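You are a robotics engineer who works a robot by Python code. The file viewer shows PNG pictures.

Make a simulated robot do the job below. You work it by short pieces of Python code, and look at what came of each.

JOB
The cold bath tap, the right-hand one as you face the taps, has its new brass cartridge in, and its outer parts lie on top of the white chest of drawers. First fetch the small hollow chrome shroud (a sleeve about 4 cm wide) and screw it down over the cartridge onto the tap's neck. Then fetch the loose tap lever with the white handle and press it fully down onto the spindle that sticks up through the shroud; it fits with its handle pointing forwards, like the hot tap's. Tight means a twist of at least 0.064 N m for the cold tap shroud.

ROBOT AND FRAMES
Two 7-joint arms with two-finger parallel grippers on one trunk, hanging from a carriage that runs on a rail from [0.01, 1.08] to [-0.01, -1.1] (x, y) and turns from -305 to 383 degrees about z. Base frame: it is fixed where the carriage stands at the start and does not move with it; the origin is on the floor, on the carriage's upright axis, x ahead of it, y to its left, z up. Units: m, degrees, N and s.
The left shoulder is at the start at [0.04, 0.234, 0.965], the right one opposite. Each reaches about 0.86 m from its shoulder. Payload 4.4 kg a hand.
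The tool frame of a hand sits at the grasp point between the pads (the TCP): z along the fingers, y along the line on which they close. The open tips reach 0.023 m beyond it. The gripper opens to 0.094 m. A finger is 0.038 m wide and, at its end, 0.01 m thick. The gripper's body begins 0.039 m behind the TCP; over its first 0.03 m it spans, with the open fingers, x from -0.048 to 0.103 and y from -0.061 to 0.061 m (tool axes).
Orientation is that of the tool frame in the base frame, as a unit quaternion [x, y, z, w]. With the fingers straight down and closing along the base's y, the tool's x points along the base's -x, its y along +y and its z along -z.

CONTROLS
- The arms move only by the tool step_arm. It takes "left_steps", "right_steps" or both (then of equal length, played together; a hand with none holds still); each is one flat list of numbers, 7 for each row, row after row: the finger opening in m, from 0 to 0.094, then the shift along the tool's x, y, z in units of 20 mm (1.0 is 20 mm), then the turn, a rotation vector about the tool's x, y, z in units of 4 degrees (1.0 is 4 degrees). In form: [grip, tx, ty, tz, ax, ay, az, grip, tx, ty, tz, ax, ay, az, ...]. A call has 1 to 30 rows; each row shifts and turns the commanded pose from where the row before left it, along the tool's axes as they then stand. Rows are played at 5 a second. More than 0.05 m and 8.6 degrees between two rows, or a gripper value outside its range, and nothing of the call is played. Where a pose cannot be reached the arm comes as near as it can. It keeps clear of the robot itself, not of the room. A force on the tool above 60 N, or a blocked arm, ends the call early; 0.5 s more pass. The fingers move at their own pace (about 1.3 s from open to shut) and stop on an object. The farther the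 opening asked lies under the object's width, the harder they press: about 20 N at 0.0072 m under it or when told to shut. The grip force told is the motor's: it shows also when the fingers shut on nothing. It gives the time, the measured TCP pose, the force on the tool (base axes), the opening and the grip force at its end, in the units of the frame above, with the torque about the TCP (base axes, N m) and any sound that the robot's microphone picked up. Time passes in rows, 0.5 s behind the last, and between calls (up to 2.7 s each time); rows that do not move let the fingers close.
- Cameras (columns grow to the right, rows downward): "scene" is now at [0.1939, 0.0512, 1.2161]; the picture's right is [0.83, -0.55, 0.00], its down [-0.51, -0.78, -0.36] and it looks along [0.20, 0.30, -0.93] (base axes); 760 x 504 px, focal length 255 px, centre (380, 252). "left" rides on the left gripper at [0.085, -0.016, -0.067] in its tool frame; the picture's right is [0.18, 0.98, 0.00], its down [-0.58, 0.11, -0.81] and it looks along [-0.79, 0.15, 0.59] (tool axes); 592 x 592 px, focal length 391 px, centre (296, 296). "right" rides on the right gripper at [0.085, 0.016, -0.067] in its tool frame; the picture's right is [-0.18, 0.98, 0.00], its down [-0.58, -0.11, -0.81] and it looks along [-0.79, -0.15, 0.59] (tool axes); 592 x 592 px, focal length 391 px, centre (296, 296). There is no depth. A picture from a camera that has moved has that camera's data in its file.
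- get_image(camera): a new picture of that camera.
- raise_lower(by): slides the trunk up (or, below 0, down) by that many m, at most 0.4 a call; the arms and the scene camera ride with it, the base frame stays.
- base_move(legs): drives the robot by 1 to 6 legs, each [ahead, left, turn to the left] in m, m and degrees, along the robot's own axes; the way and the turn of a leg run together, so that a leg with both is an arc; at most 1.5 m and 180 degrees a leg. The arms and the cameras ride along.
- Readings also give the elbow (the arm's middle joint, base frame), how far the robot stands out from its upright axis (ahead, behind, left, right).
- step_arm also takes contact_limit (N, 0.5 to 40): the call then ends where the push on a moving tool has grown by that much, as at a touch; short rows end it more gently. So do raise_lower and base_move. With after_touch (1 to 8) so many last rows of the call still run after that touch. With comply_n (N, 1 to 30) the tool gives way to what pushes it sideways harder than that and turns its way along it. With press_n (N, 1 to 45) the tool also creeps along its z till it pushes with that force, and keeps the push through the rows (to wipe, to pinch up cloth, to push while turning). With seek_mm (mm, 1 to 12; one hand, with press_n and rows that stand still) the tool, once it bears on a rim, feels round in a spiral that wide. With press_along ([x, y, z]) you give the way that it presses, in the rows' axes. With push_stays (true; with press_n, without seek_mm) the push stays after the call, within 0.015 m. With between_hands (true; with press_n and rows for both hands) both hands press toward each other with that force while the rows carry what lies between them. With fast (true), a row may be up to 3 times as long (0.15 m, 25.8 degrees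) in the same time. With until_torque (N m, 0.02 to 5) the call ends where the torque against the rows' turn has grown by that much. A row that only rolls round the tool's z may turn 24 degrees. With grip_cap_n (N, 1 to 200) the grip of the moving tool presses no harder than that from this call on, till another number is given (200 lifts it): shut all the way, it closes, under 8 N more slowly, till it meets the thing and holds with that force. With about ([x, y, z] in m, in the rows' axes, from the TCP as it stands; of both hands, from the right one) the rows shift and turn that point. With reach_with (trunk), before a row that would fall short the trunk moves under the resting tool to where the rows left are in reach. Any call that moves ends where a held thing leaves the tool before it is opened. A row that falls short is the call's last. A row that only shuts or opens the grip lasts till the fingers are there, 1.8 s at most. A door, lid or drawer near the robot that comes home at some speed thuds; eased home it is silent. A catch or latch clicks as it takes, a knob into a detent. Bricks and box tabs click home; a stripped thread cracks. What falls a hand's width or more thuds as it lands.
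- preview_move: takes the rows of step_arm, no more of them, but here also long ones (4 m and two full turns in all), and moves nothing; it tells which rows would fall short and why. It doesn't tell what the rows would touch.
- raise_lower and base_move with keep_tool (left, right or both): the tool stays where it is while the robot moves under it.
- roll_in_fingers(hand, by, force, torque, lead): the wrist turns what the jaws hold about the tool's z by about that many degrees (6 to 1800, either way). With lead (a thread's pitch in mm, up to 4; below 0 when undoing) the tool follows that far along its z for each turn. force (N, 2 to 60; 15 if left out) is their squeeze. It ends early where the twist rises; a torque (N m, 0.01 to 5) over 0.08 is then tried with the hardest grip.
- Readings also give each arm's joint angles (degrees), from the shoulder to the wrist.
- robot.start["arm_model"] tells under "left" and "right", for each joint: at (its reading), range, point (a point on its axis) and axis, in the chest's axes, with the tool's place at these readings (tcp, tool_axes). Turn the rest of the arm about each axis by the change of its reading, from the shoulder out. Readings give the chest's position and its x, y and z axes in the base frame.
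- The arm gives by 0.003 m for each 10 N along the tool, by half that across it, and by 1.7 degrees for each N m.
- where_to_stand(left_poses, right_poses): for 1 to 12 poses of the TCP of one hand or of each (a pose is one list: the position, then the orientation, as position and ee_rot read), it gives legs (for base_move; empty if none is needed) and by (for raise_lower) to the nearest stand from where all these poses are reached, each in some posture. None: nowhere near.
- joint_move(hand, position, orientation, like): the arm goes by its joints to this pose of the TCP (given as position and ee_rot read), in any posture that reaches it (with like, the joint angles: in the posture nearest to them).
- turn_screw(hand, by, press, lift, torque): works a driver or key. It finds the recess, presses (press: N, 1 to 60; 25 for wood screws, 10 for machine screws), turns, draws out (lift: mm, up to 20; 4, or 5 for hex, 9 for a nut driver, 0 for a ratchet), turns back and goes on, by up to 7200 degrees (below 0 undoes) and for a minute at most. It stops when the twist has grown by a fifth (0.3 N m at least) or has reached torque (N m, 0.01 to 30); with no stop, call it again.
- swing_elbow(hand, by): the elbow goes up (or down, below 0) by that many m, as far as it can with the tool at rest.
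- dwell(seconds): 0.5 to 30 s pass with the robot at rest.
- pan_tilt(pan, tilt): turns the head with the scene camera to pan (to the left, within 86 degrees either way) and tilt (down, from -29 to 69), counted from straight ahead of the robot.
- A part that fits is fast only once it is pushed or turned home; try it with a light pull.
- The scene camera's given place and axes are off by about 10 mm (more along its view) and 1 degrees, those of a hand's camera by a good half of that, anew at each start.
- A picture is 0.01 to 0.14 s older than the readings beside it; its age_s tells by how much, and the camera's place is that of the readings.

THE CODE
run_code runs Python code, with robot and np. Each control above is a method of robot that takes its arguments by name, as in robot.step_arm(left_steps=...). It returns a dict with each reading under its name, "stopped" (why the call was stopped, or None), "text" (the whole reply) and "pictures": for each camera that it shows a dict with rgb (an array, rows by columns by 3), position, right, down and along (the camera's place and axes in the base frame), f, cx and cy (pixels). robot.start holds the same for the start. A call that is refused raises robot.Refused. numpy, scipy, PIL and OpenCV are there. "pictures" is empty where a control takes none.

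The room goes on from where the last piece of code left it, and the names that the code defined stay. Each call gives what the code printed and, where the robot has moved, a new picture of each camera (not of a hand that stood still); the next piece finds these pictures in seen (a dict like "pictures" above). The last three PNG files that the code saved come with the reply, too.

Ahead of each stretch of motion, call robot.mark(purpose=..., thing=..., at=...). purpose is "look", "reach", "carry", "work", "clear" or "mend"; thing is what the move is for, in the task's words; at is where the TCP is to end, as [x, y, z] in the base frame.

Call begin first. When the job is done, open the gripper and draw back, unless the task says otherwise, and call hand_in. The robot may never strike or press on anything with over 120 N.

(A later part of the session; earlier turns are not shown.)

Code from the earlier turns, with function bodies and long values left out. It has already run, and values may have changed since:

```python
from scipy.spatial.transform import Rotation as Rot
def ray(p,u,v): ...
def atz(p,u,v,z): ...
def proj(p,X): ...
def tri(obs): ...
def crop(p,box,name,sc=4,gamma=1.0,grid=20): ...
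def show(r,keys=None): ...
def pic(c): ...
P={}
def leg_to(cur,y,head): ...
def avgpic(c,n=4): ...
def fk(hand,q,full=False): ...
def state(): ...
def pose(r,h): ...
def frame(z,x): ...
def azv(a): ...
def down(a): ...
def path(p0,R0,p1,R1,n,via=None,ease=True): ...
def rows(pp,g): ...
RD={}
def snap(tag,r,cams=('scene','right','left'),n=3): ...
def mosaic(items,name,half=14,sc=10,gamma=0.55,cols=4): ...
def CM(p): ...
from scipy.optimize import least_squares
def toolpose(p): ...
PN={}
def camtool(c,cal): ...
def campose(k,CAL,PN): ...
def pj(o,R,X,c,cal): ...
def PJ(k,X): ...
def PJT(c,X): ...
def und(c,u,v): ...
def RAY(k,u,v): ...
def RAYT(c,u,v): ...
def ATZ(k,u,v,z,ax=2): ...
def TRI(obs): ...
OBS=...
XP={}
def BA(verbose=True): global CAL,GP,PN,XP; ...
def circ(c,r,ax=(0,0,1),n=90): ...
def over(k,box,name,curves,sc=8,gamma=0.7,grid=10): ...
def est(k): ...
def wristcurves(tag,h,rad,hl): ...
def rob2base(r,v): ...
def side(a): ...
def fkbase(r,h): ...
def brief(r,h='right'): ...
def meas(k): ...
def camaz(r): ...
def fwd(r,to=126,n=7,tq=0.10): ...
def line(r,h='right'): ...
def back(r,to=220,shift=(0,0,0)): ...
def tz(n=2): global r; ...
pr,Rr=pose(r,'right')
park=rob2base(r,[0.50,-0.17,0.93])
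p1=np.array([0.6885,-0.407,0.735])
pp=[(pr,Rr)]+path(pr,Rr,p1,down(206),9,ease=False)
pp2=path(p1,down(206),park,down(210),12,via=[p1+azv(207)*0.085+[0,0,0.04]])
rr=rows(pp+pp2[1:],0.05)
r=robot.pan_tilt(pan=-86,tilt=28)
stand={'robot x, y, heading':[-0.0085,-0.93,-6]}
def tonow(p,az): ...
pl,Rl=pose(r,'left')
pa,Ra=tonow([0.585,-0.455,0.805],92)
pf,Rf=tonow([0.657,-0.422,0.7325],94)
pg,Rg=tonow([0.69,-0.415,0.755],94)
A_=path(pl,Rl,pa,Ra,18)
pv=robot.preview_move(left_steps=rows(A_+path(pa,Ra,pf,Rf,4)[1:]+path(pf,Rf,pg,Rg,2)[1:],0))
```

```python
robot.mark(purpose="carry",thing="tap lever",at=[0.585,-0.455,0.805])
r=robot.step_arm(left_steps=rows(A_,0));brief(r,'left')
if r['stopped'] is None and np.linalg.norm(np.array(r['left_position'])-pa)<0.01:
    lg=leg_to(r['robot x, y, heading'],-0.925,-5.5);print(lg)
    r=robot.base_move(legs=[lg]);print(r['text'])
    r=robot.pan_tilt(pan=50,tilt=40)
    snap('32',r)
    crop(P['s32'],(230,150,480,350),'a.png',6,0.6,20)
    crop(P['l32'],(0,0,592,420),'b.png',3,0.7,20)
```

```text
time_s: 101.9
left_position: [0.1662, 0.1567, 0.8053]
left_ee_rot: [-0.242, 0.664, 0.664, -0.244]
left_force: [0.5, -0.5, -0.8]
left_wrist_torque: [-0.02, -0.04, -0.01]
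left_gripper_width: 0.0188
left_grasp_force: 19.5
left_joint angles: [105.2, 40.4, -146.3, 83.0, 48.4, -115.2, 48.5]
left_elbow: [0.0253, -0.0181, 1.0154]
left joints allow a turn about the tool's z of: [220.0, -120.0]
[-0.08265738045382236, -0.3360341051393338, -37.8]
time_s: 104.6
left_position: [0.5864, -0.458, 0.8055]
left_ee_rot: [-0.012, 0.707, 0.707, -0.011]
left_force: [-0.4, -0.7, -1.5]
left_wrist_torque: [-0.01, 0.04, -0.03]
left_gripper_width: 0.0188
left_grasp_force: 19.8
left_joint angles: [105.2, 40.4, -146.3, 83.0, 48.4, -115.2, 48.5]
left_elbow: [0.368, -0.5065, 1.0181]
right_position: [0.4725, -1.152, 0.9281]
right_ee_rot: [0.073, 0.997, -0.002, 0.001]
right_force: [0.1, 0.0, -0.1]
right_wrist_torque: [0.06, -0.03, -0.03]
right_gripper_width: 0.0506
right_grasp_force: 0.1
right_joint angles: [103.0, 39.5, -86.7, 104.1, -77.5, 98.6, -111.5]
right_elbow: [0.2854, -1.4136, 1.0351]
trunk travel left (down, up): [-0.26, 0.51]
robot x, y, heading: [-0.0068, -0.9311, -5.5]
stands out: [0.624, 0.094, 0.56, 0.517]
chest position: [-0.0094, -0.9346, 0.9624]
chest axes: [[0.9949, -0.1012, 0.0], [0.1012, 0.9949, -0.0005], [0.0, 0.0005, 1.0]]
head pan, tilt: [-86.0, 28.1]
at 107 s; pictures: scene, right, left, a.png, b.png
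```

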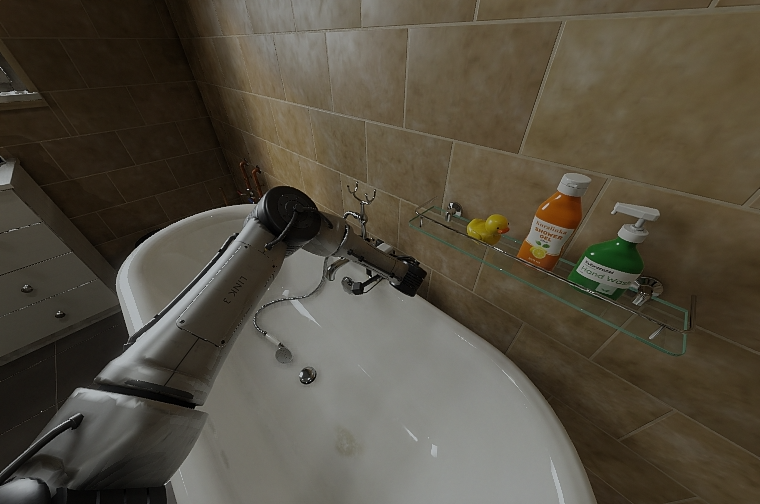

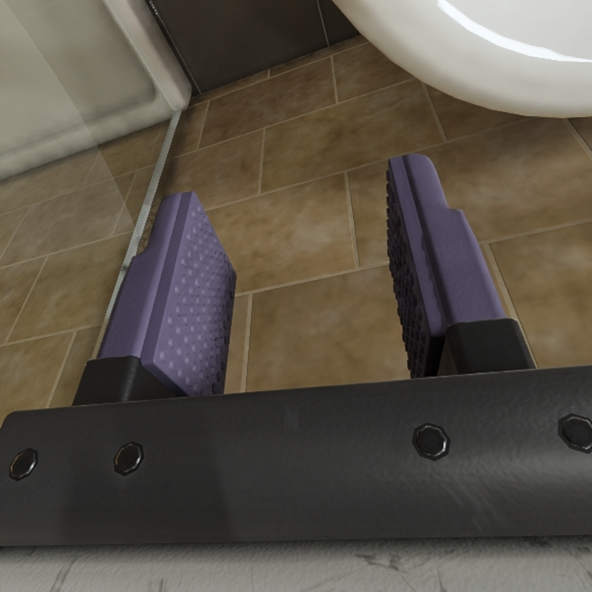

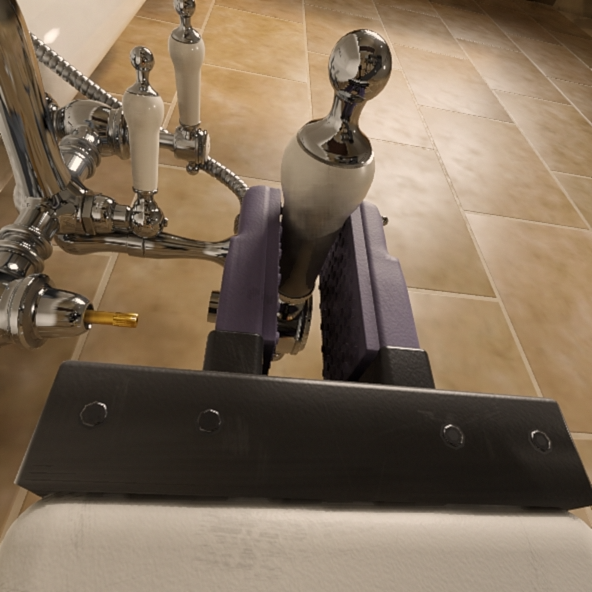

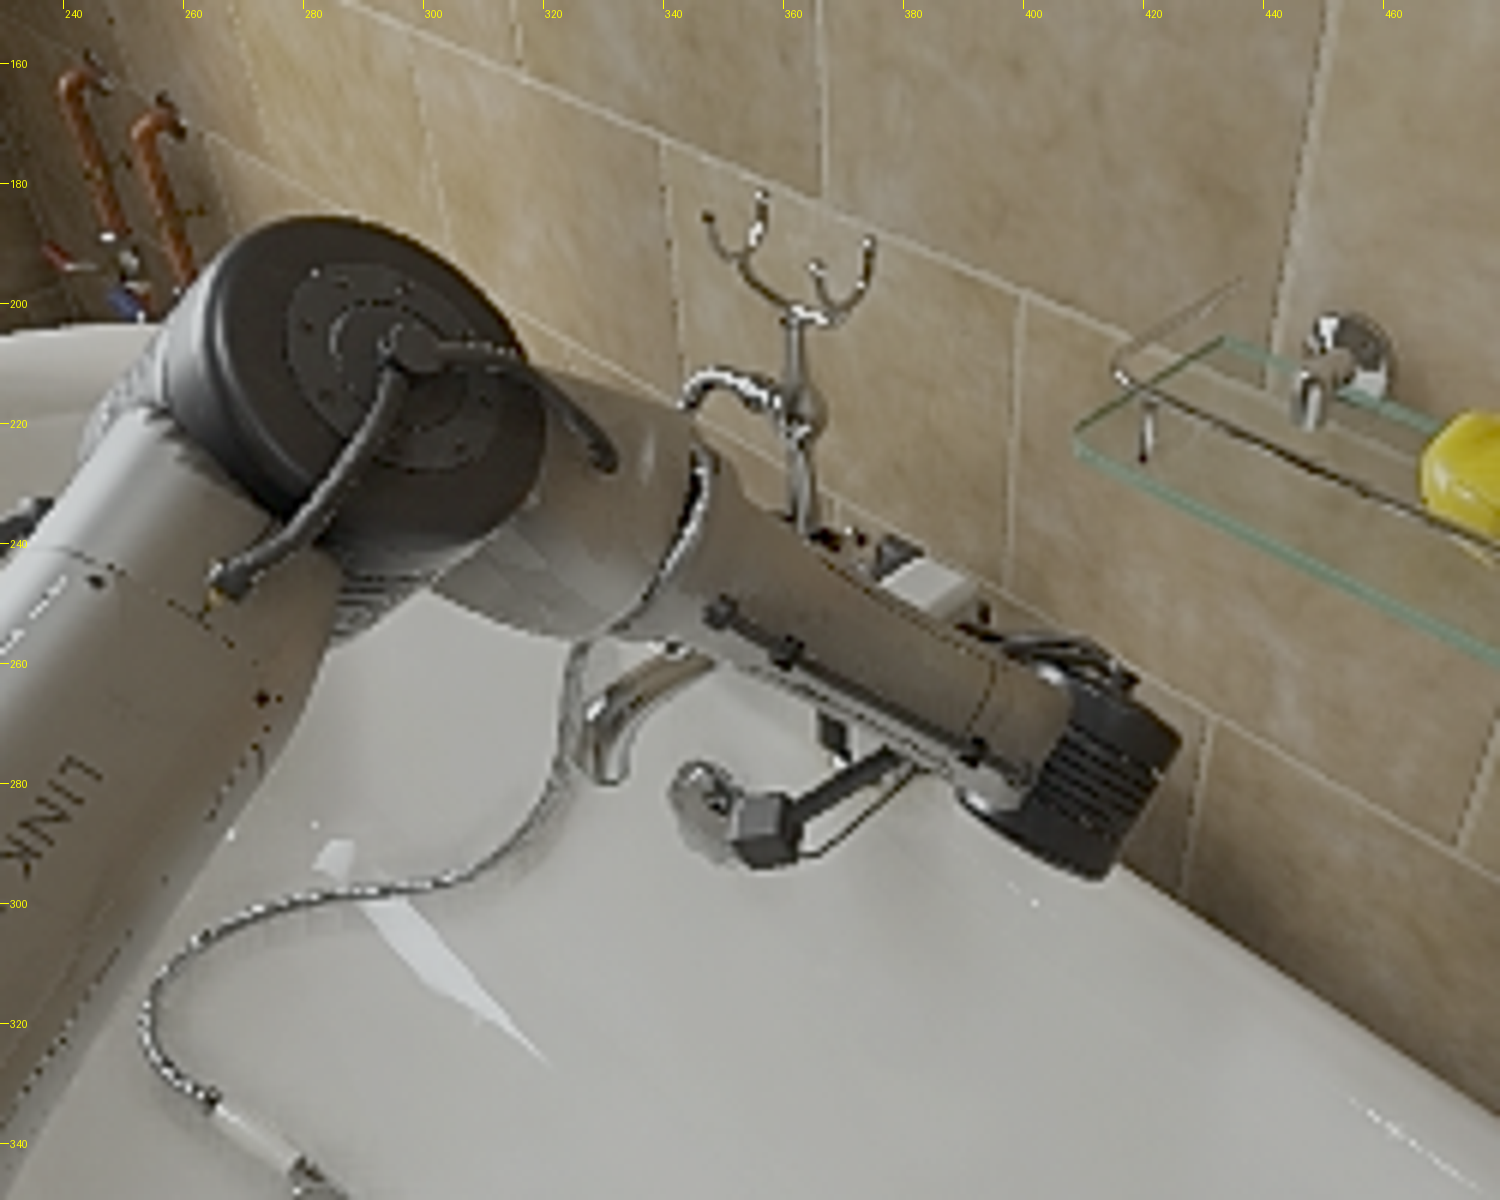

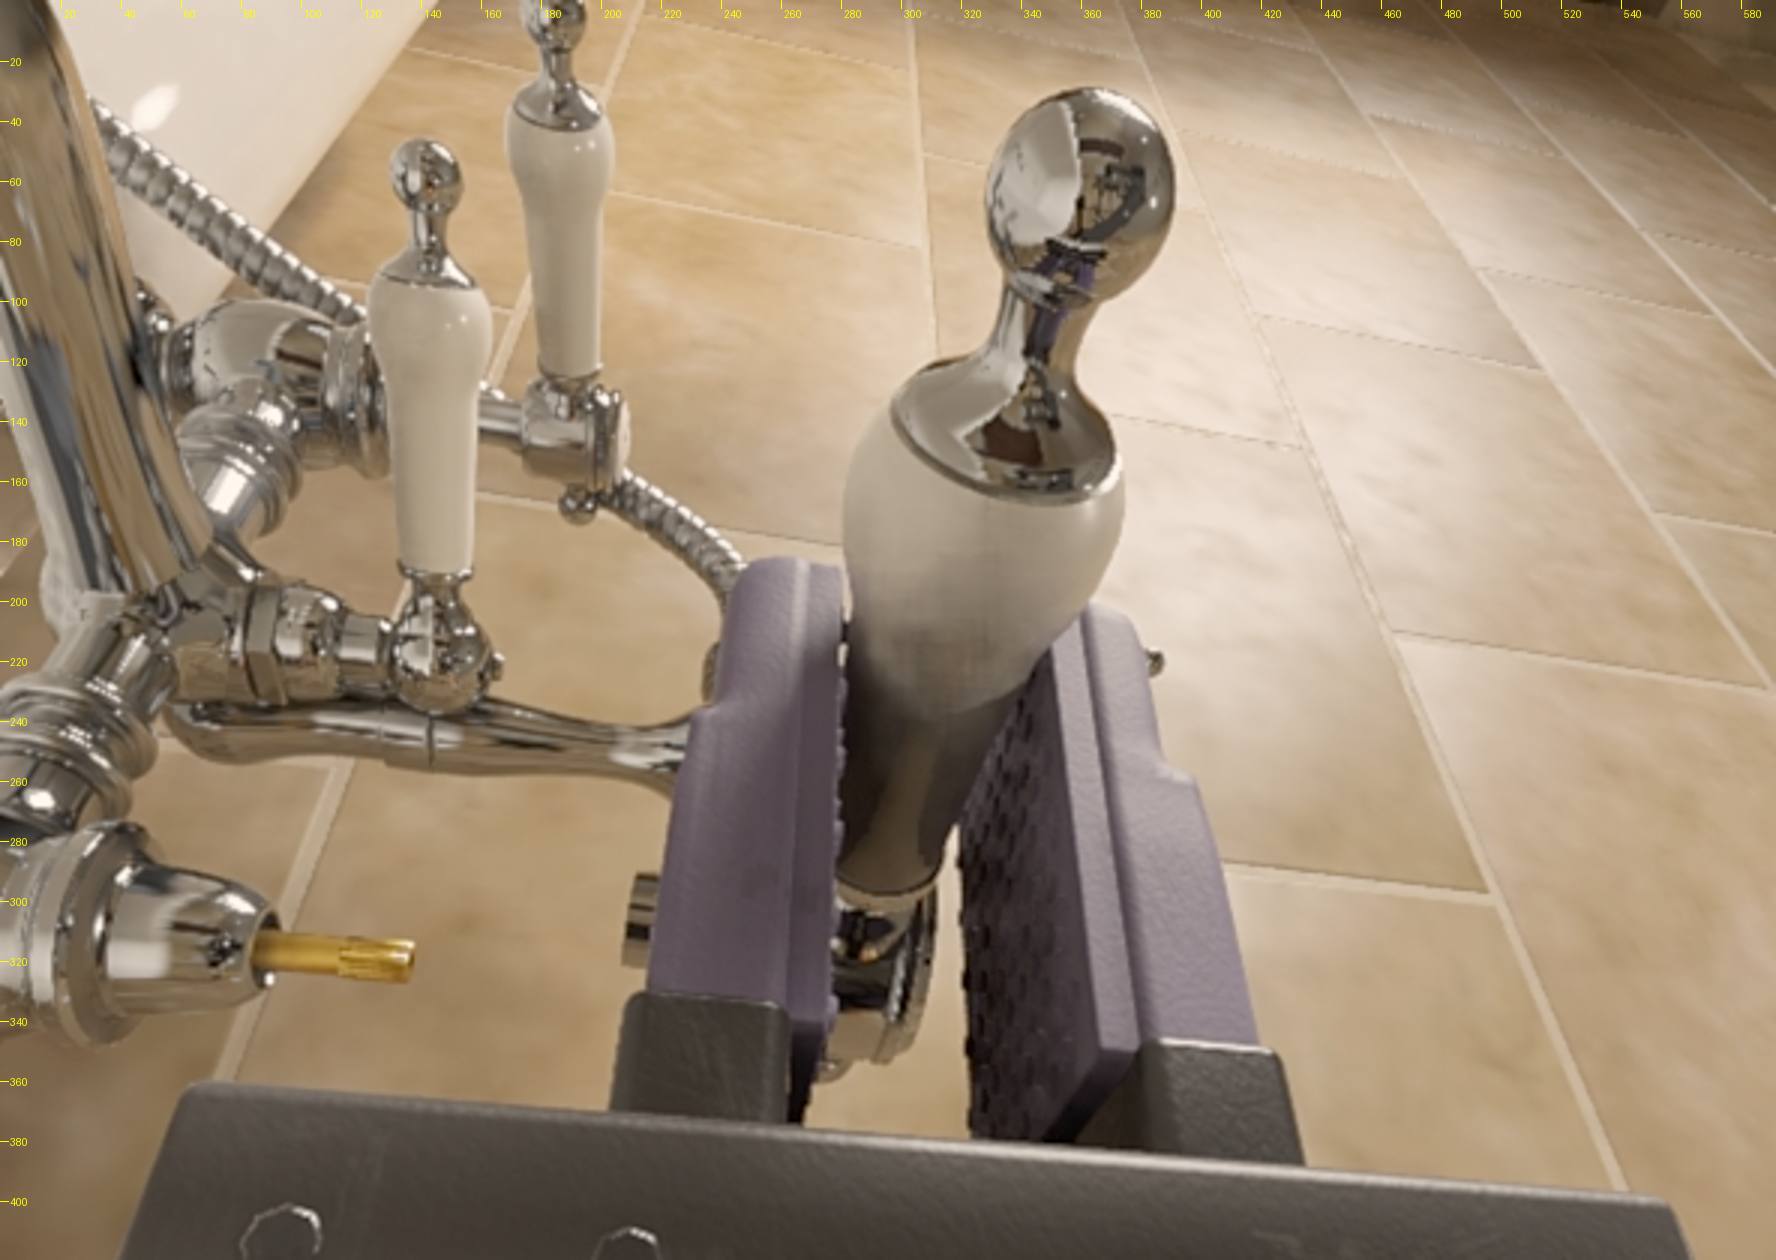

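```python
mosaic([('l32',137,320),('l32',141.5,58.5),('l32',192,167.5),('l32',110,253),('l32',211,306),('l4',227,189),('l5',247,238),('l7',211,306),
('l7',161.5,188),('l7',139,201),('l7',196,201.5),('l7',105.5,332),('l32',277,355),('l32',499,299),('l32',207,147),('l8',277,355)],'a.png',half=20,sc=9,gamma=0.8)
crop(P['l32'],(195,270,330,375),'b.png',10,0.7,10)
for n_ in('spindle','divtip','hotback','t2','t3','hotcap'):print(n_,PJ('l32',XP[n_]))
for n_ in('hex0','hex5','hex1','sdtip','tipball','backball'):print(n_,PJ('l7',XP[n_]))
```

```text
spindle [132.12643721 320.68971383]
divtip [139.19736663  56.98576357]
hotback [188.64685634 167.79829785]
t2 [112.60734924 255.40529198]
t3 [323.1954364 277.0037774]
hotcap [204.26856438 146.20634636]
hex0 [162.41321516 189.75887003]
hex5 [138.34942409 203.99068195]
hex1 [195.91326459 203.31723806]
sdtip [104.37524295 332.98763768]
tipball [353.65131528  69.23654508]
backball [272.43005214 351.65965135]
at 107 s; pictures: a.png, b.png
```

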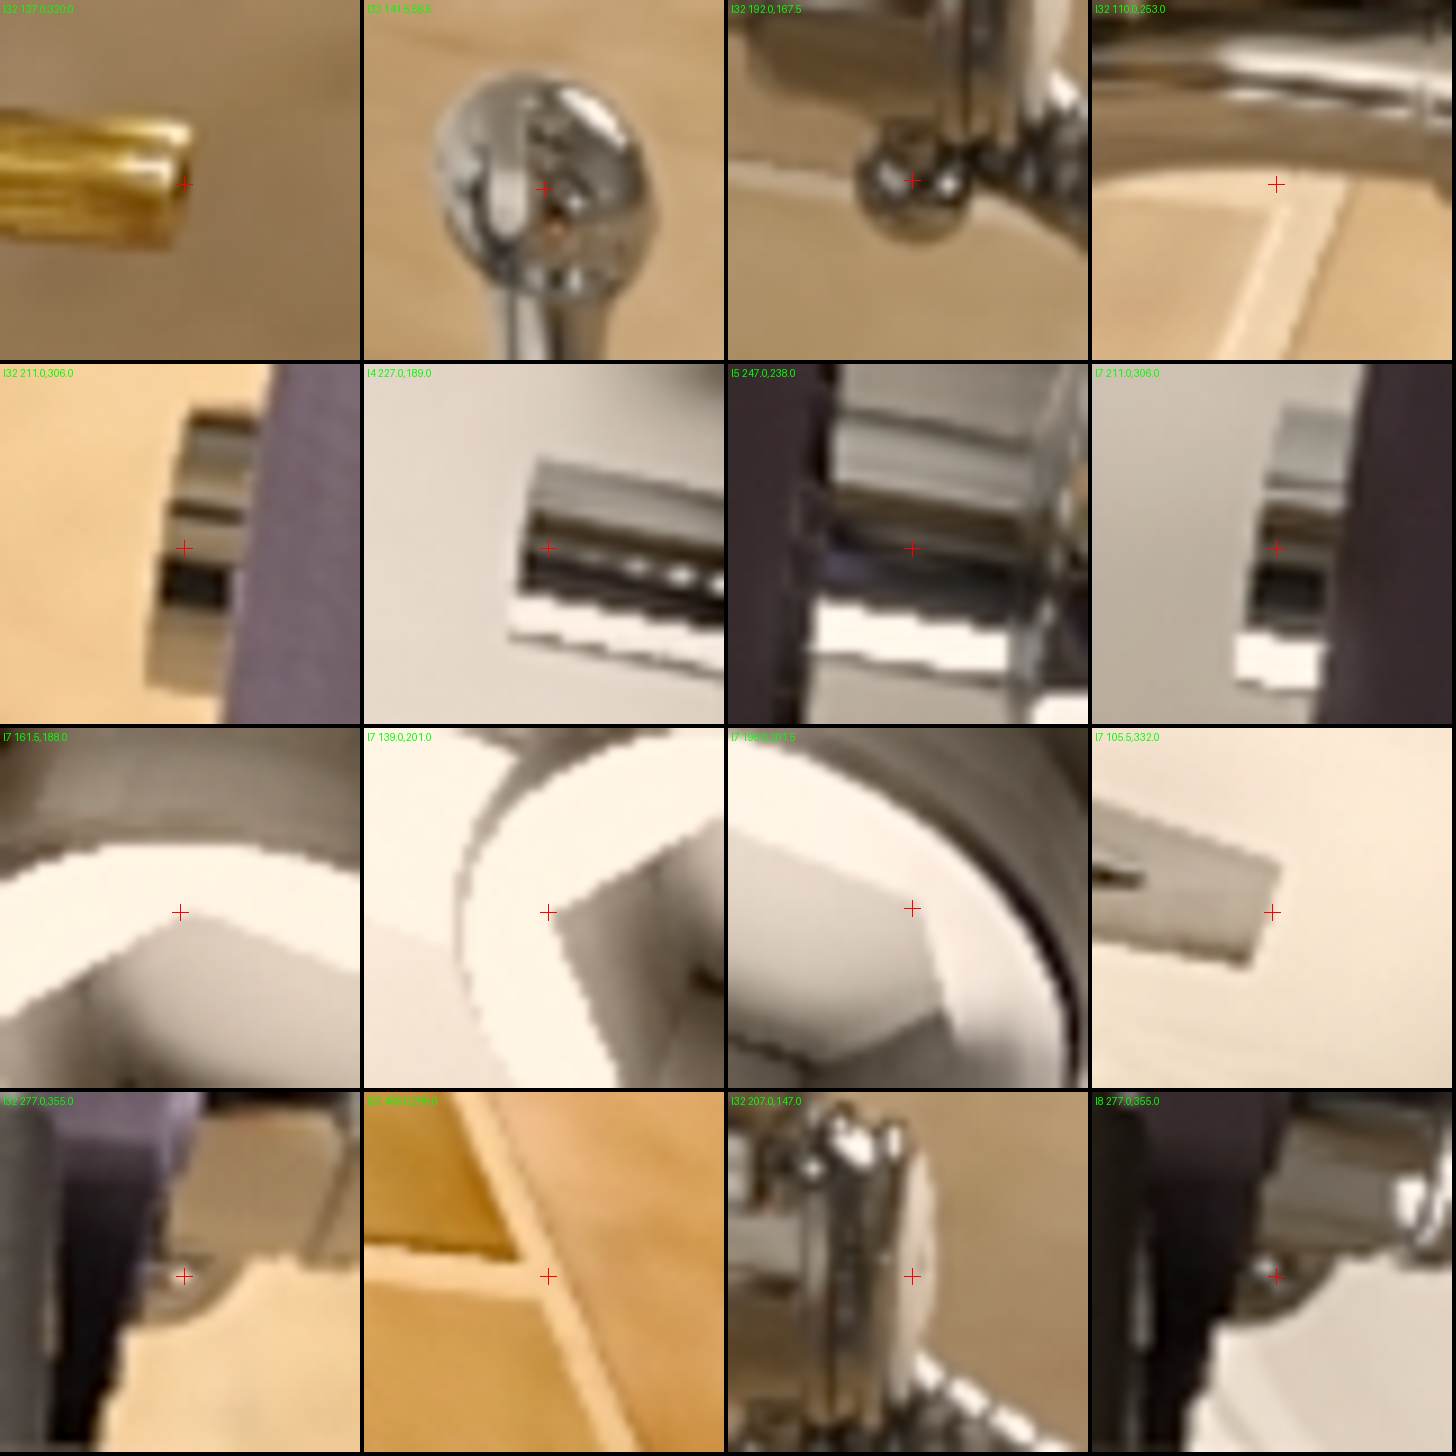

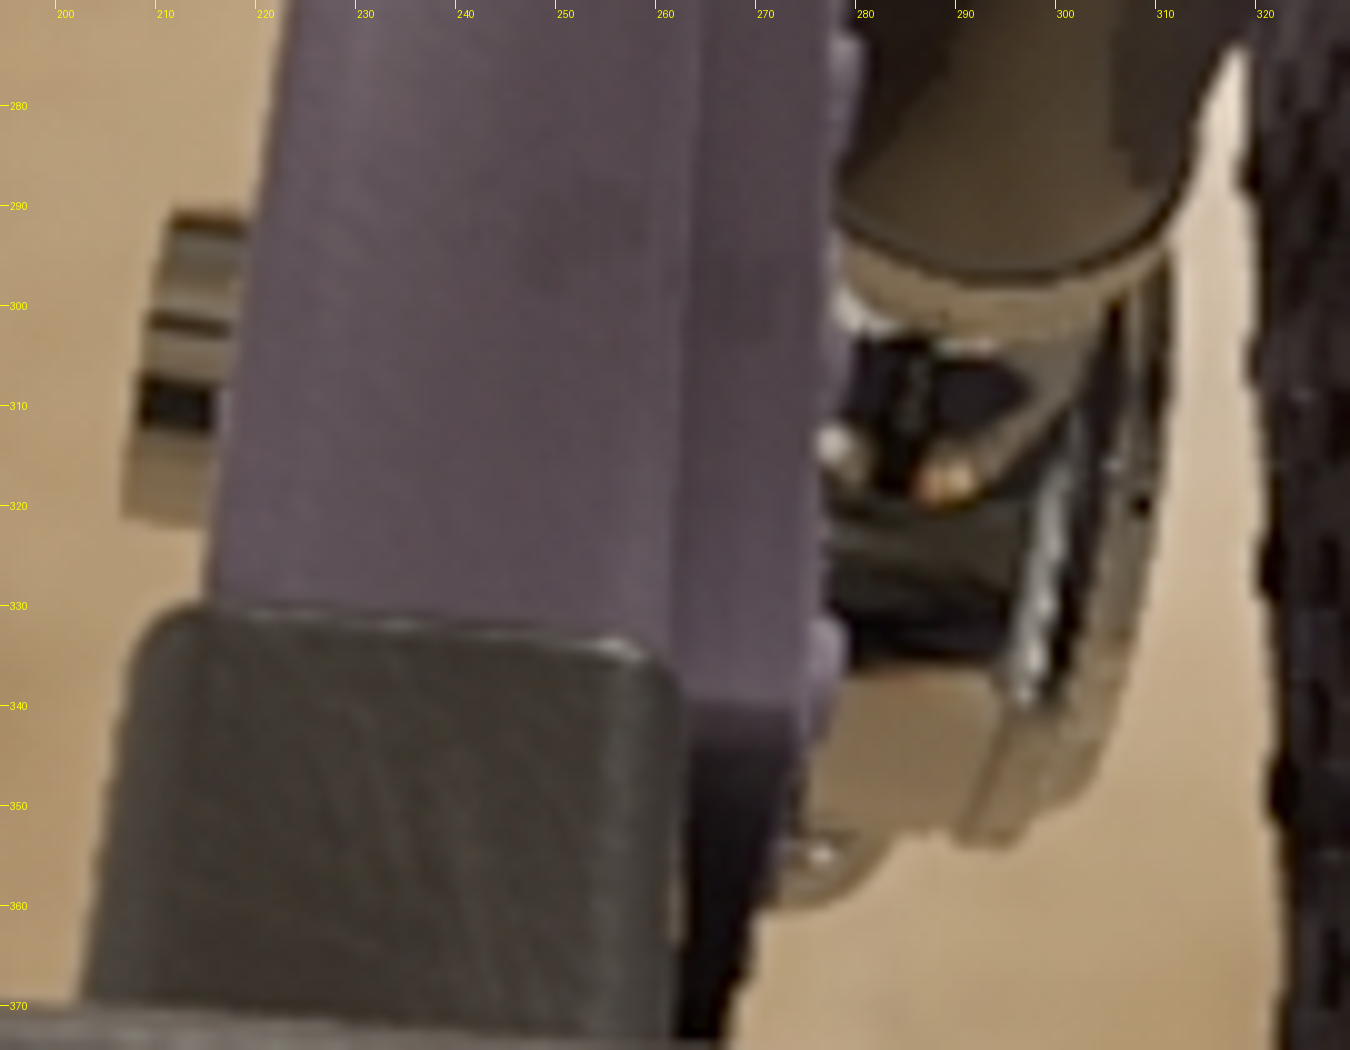

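```python
OBS['stemend']=[('l4',224.3,188.9,.4),('l7',209,305.6,.8),('s3',369.8,293.6,.8),('s2',190.3,270.5,1)]
OBS['tipball'].append(('l7',359.8,65,2.5));OBS['backball'].append(('l7',273.5,349.3,1.2))
OBS['hex0'].append(('l7',162,187.5,.7));OBS['hex5'].append(('l7',139.3,201.5,.7));OBS['hex1'].append(('l7',197,201,.7));OBS['sdtip'].append(('l7',104.9,332.3,.8))
OBS['spindle']+=[('l32',136.6,320.1,.5),('r31',289.7,243,1)];OBS['divtip'].append(('l32',141.8,58.5,1));OBS['hotback'].append(('l32',192.2,167.7,.6));OBS['hotcap'].append(('l32',207.5,145.5,1));OBS['t2'].append(('l32',114.5,253.5,1))
OBS['hottip'].append(('r31',513,212,1))
BA(False)
print({k:np.round(np.r_[PN[k][:3]*1000,np.degrees(PN[k][3:])],2) for k in('l4','l5','l6','l7','l32')})
T,R=est('l7');LT={n_:R.inv().apply(XP[n_]-T) for n_ in('stemend','backball','tipball')};print(LT,{n_:XP[n_] for n_ in LT})
hh=LT['tipball']-LT['backball'];hh/=np.linalg.norm(hh);hub=LT['backball']+hh*((LT['stemend']-LT['backball'])@hh);ss=LT['stemend']-hub;print(hh,hub,ss)
T,R=est('l10');print([PJ('s10',T+R.apply(v)) for v in LT.values()])
T,R=est('l32')
for n_ in('spindle','hotback','hottip','divtip'):print(n_,XP[n_],PJ('l32',XP[n_]))
def levercurves(c=hub,a=np.array([0,1.,0])):
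    return [circ(c-a*0.028,0.006,a,40),circ(c-a*0.012,0.012,a,60),circ(c+a*0.0085,0.0125,a,60),circ(c+a*0.0108,0.011,a,60)]
over('l32',(195,270,330,375),'a.png',[PJT('left',c) for c in levercurves()],sc=10)
T,R=est('l7')
over('l5',(225,195,325,300),'b.png',[PJ('l5',T+R.apply(c)) for c in levercurves()],sc=10)
T,R=est('l10')
over('s10',(105,305,160,345),'c.png',[PJ('s10',T+R.apply(c)) for c in levercurves()],sc=20)
```

```text
{'l4': array([-0.1 , -0.27,  0.03, -0.02, -0.01,  0.04]), 'l5': array([ 0.67,  0.33, -0.44,  0.01,  0.02,  0.  ]), 'l6': array([-0.36, -0.28,  0.43,  0.01, -0.01, -0.02]), 'l7': array([-0.1 ,  0.6 ,  0.17, -0.01, -0.01, -0.01]), 'l32': array([-0.18,  0.  , -0.65,  0.02, -0.02,  0.02])}
{'stemend': array([-0.03509609, -0.02913328,  0.0152461 ]), 'backball': array([-0.05984584, -0.00094613,  0.012134  ]), 'tipball': array([ 0.05885195, -0.00074056,  0.01360677])} {'stemend': array([-0.4683032 ,  0.98107433,  0.83322263]), 'backball': array([-0.50409965,  0.99231186,  0.83623637]), 'tipball': array([-0.45629623,  0.88366537,  0.83477019])}
[0.99992153 0.00173175 0.01240678] [-0.03511018 -0.00090329  0.01244091] [ 0.00001409 -0.02822998  0.00280519]
[array([140.33676928, 333.49306681]), array([148.67116301, 315.88675331]), array([ 48.93613229, 363.84060924])]
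spindle [ 0.68823299 -0.40709587  0.73229134] [136.4043697  319.93652829]
hotback [ 0.71478991 -0.22434357  0.73403581] [192.07821155 167.66802644]
hottip [ 0.58759155 -0.2359007   0.73424615] [185.28192738   3.79631413]
divtip [ 0.60448708 -0.28214171  0.71685666] [142.15822643  57.98609409]
at 107 s; pictures: a.png, b.png, c.png
```

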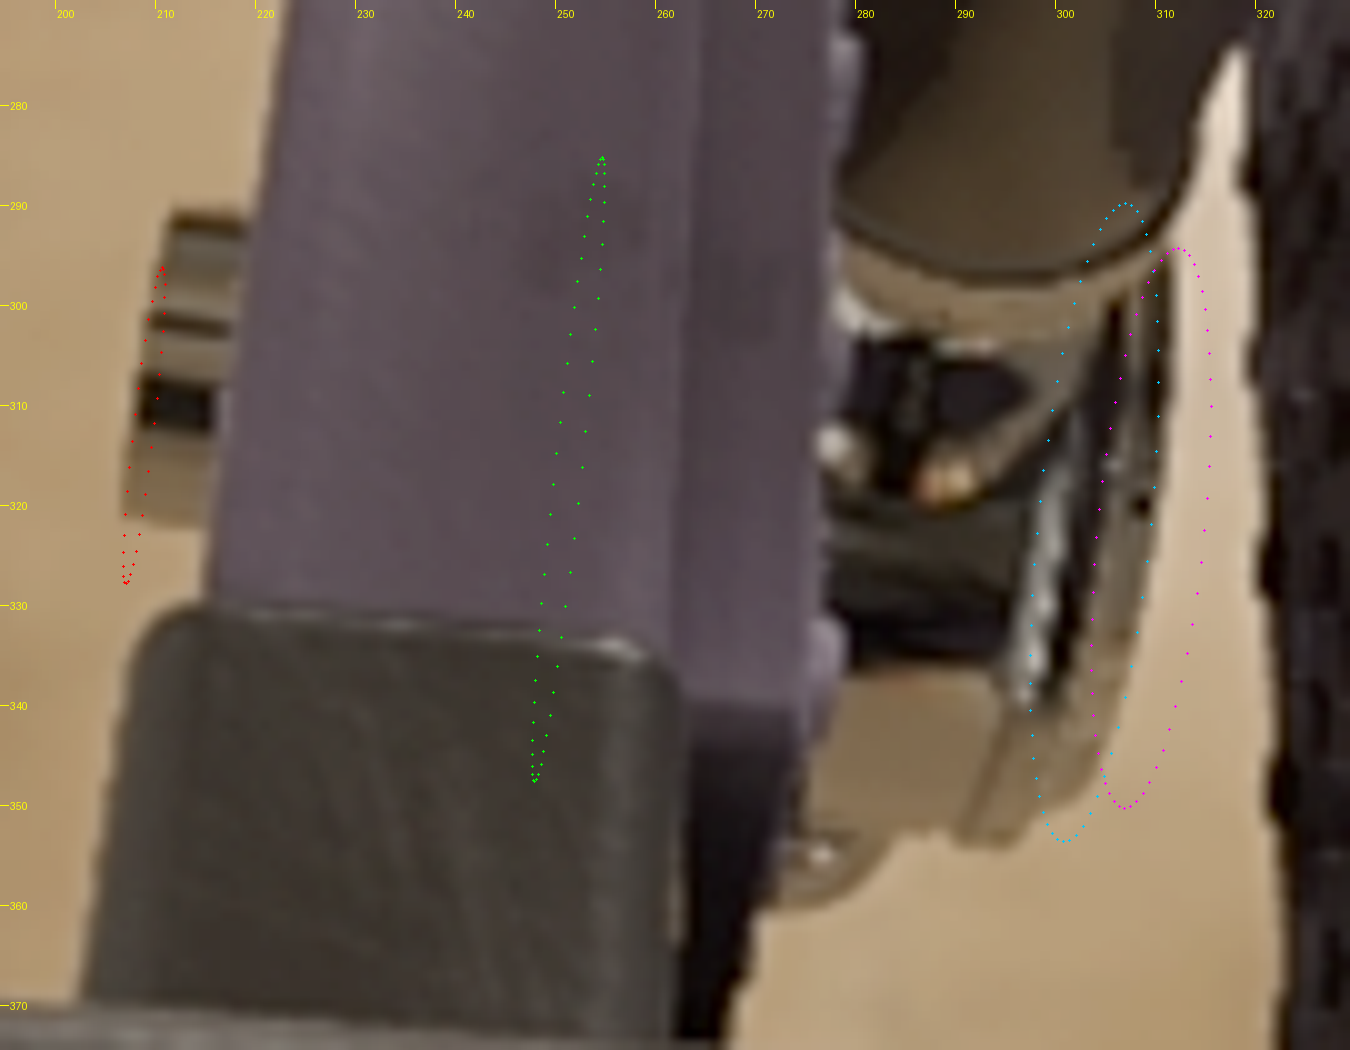

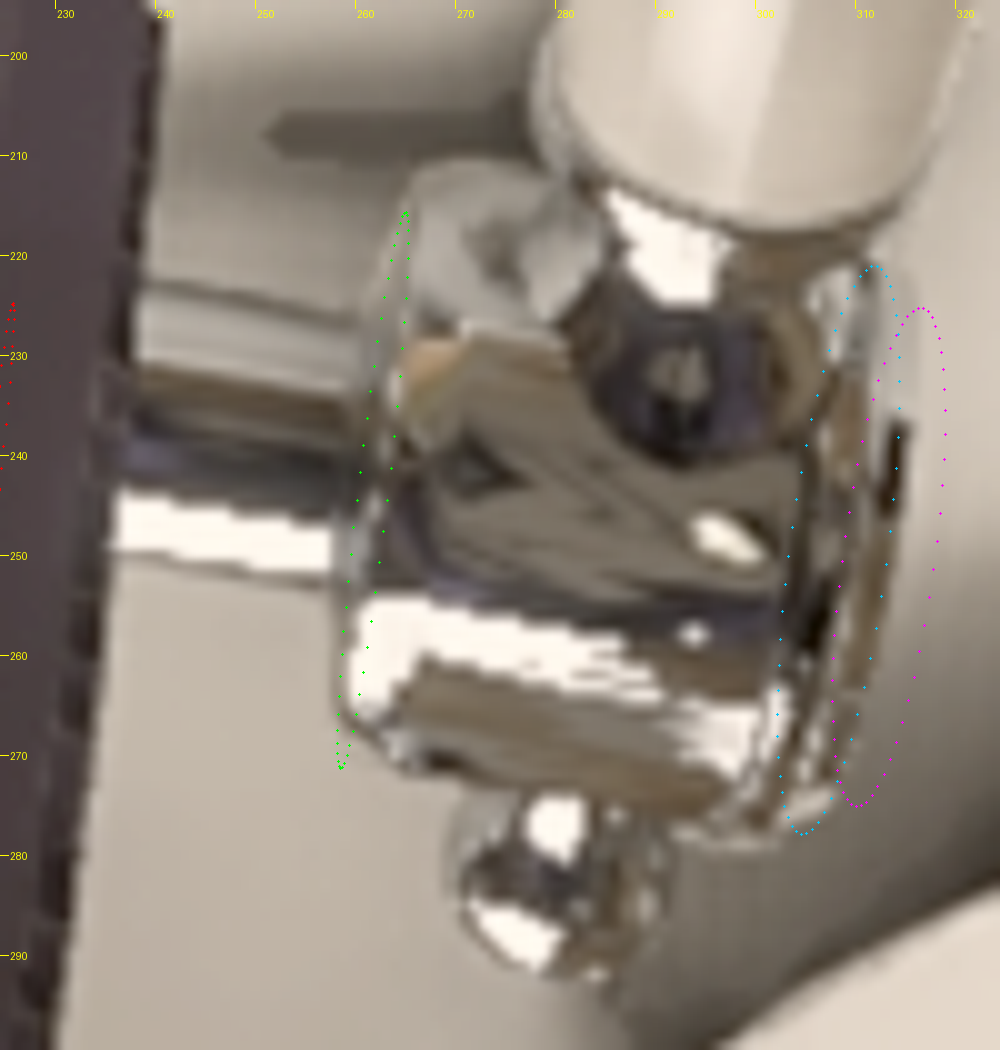

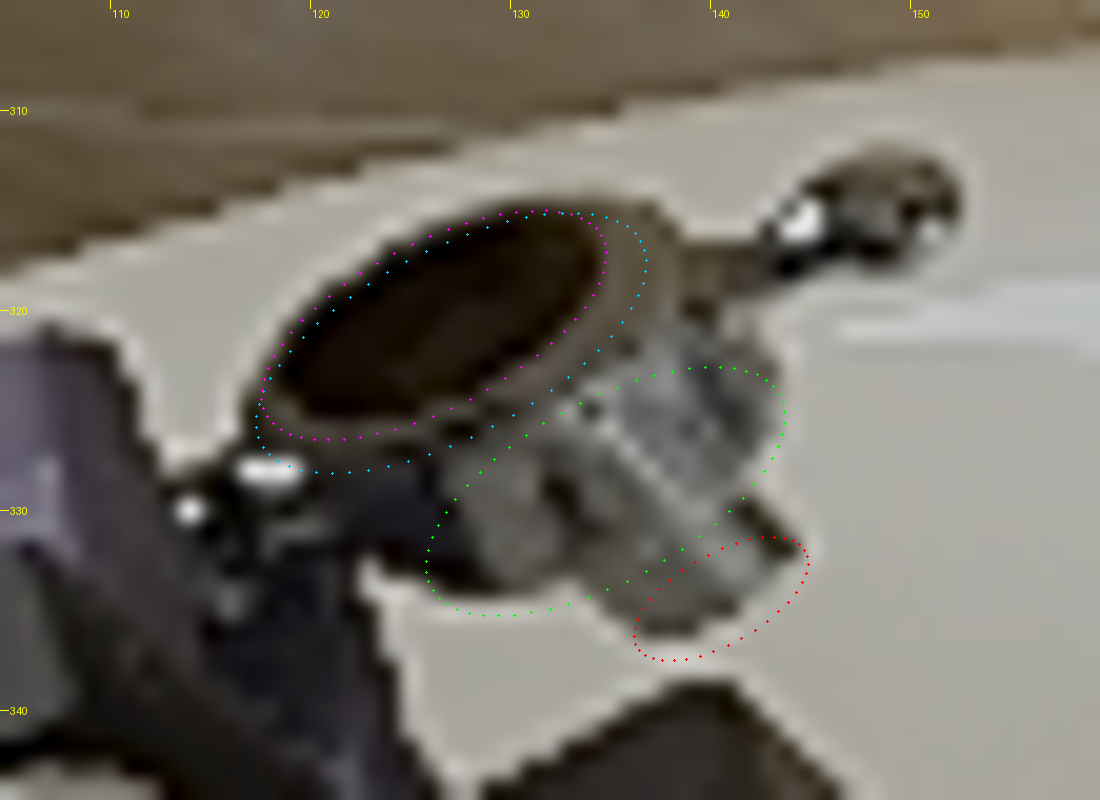

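```python
T7,R7=est('l7')
def lev(x):
    c=x[:3];Rl_=Rot.from_rotvec(x[3:6]);return c,Rl_.apply([1,0,0]),Rl_.apply([0,1,0])
def dline(a,b,p):
    d=(b-a)/np.linalg.norm(b-a);e=np.array(p)-a;return d[0]*e[1]-d[1]*e[0]
T10,R10=est('l10')
def lres(x):
    c,hx,up=lev(x);db,dt,ls=x[6:9];sh=x[9:12];o=[]
    back,tip,se=c-hx*db,c+hx*dt,c-up*ls
    W=lambda v:T7+R7.apply(v+sh)
    o+=list((PJT('left',se)-[209,305.6])/.4)+list((PJT('left',tip)-[359.8,65])/2)+list((PJT('left',back)-[273.5,349.3])/1)
    o.append(dline(PJT('left',se),PJT('left',c),(298,322))/1)
    for k,b,t,sg in [('l4',(264.5,227.5),(303.7,29.5),.7),('l5',(280.2,282.7),None,.7),('l6',(275,335),(355.3,47.5),1.2)]:
        o+=list((PJ(k,W(back))-b)/sg)
        if t:o+=list((PJ(k,W(tip))-t)/2)
    o+=list((PJ('l4',W(se))-[224.3,188.9])/.5)
    for k,p,sg in [('l4',(246.5,193.3),.4),('l4',(281,200),1),('l5',(236.5,236.2),.5),('l5',(258.5,240),.5),('l5',(304.5,250),1),('l5',(270,241.5),1)]:
        o.append(dline(PJ(k,W(se)),PJ(k,W(c)),p)/sg)
    off=x[12:14]
    for v,p,sg in [(back,(148.3,315.2),.6),(tip,(47.5,361.5),1.2),(se,(139.7,332.8),.8),(c+up*0.0085,(126.8,320),.6)]:o+=list((PJ('s10',T10+R10.apply(v))+off-p)/sg)
    o+=list(sh/0.0006)+list(off/1.5)
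    return np.array(o)
so=least_squares(lres,np.r_[hub,0,0,0,0.025,0.094,0.028,0,0,0,0,0],x_scale=0.001)
sd=np.sqrt(np.diag(np.linalg.inv(so.jac.T@so.jac)))
print(np.round(so.fun,1));print(np.round(so.x,4),np.round(sd,4),np.degrees(so.x[3:6]))
LC,LH,LU=lev(so.x);LS=LC-LU*so.x[8];RL=Rot.from_rotvec(so.x[3:6]);print(LS)
RW=side(92)*RL.inv();print(RW.as_matrix())
SP=XP['spindle']
def tcp_for(stem):return np.array(stem)-RW.apply(LS)
pl,Rl=est('l32');tg=tcp_for(SP+[0,0,0.012]);print(tg)
ll=rows(path(pl,Rl,tg,RW,9),0)
print(robot.preview_move(left_steps=ll+rows(path(tg,RW,tg-[0,0,0.04],RW,2),0))['text'])
```

```text
[ 0.3  0.1 -0.8 -0.2 -0.2  0.7  0.8 -0.5  0.7  0.5 -0.1 -0.2 -0.9  1.1 -0.3  0.9 -0.  -0.5 -0.9 -0.2 -1.   0.2 -0.7  0.7 -1.  -0.1 -0.6  0.9  0.1  0.  -0.2
 -0.3  1.  -0.1 -0.1  0.3 -0.3 -0.7]
[-0.0349 -0.0007  0.0128 -0.0822 -0.0255  0.0056  0.0249  0.0933  0.0286 -0.0001 -0.0001  0.0002 -0.3976 -1.0533] [0.0009 0.0003 0.0007 0.0109 0.014  0.0037 0.0005 0.0006 0.0003 0.0004 0.0002 0.0004 0.6429 0.6575] [-4.70929838 -1.46341529  0.32128593]
[-0.03476115 -0.02919094  0.01510636]
[[-0.99815103 -0.00950794 -0.06003436]
 [-0.06061195  0.08173729  0.99480913]
 [-0.00455154  0.99660856 -0.08216246]]
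[ 0.65416546 -0.42184477  0.77446625]
every row is in reach
at 107 s; pictures: scene
```

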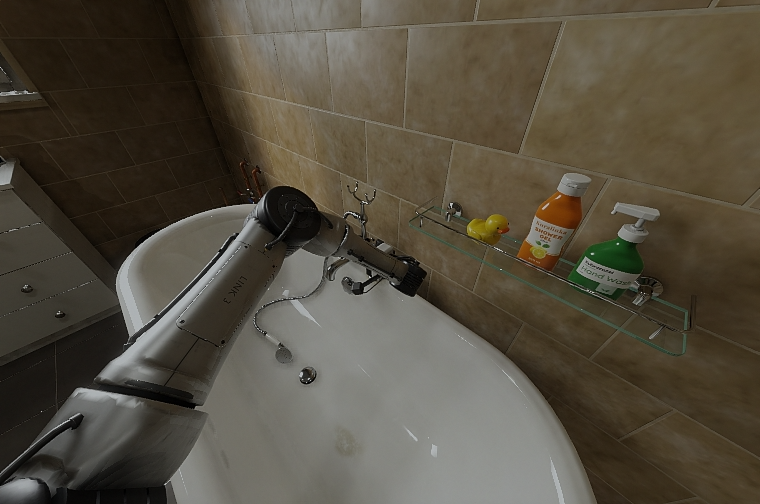

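```python
robot.mark(purpose="carry",thing="tap lever",at=list(map(float,tg)))
r=robot.step_arm(left_steps=ll);brief(r,'left')
snap('33',r,('left','scene'))
over('l33',(60,240,240,380),'a.png',[PJ('l33',circ(SP,0.0037)),PJT('left',[LS-LU*d for d in np.arange(0,0.05,0.002)])],sc=8)
crop(P['s33'],(300,170,480,320),'b.png',7,0.6,20)
T,R=est('l33');print(T+R.apply(LS)-SP,R.apply(LU),PJ('l33',SP),fkbase(r,'left'),fkbase(RD['32'],'left'),est('l32')[0])
```

```text
time_s: 109.3
left_position: [0.6515, -0.4203, 0.7748]
left_ee_rot: [-0.022, 0.735, 0.678, -0.018]
left_force: [-0.1, 0.6, -1.6]
left_wrist_torque: [-0.01, 0.01, 0.03]
left_gripper_width: 0.0188
left_grasp_force: 20.2
left_joint angles: [91.8, 38.0, -132.1, 57.8, 41.5, -104.4, 35.7]
left_elbow: [0.3823, -0.5261, 0.9547]
left joints allow a turn about the tool's z of: [210.0, -150.0]
[-0.00253956  0.0017176   0.01247325] [ 0.00102585 -0.00155847  0.99999826] [175.1657555  307.51988083] [ 0.65162122 -0.42066226  0.77363597] [ 0.58562137 -0.45681701  0.80317998] [ 0.58626675 -0.45739023  0.80455887]
at 109 s; pictures: scene, left, a.png, b.png
```

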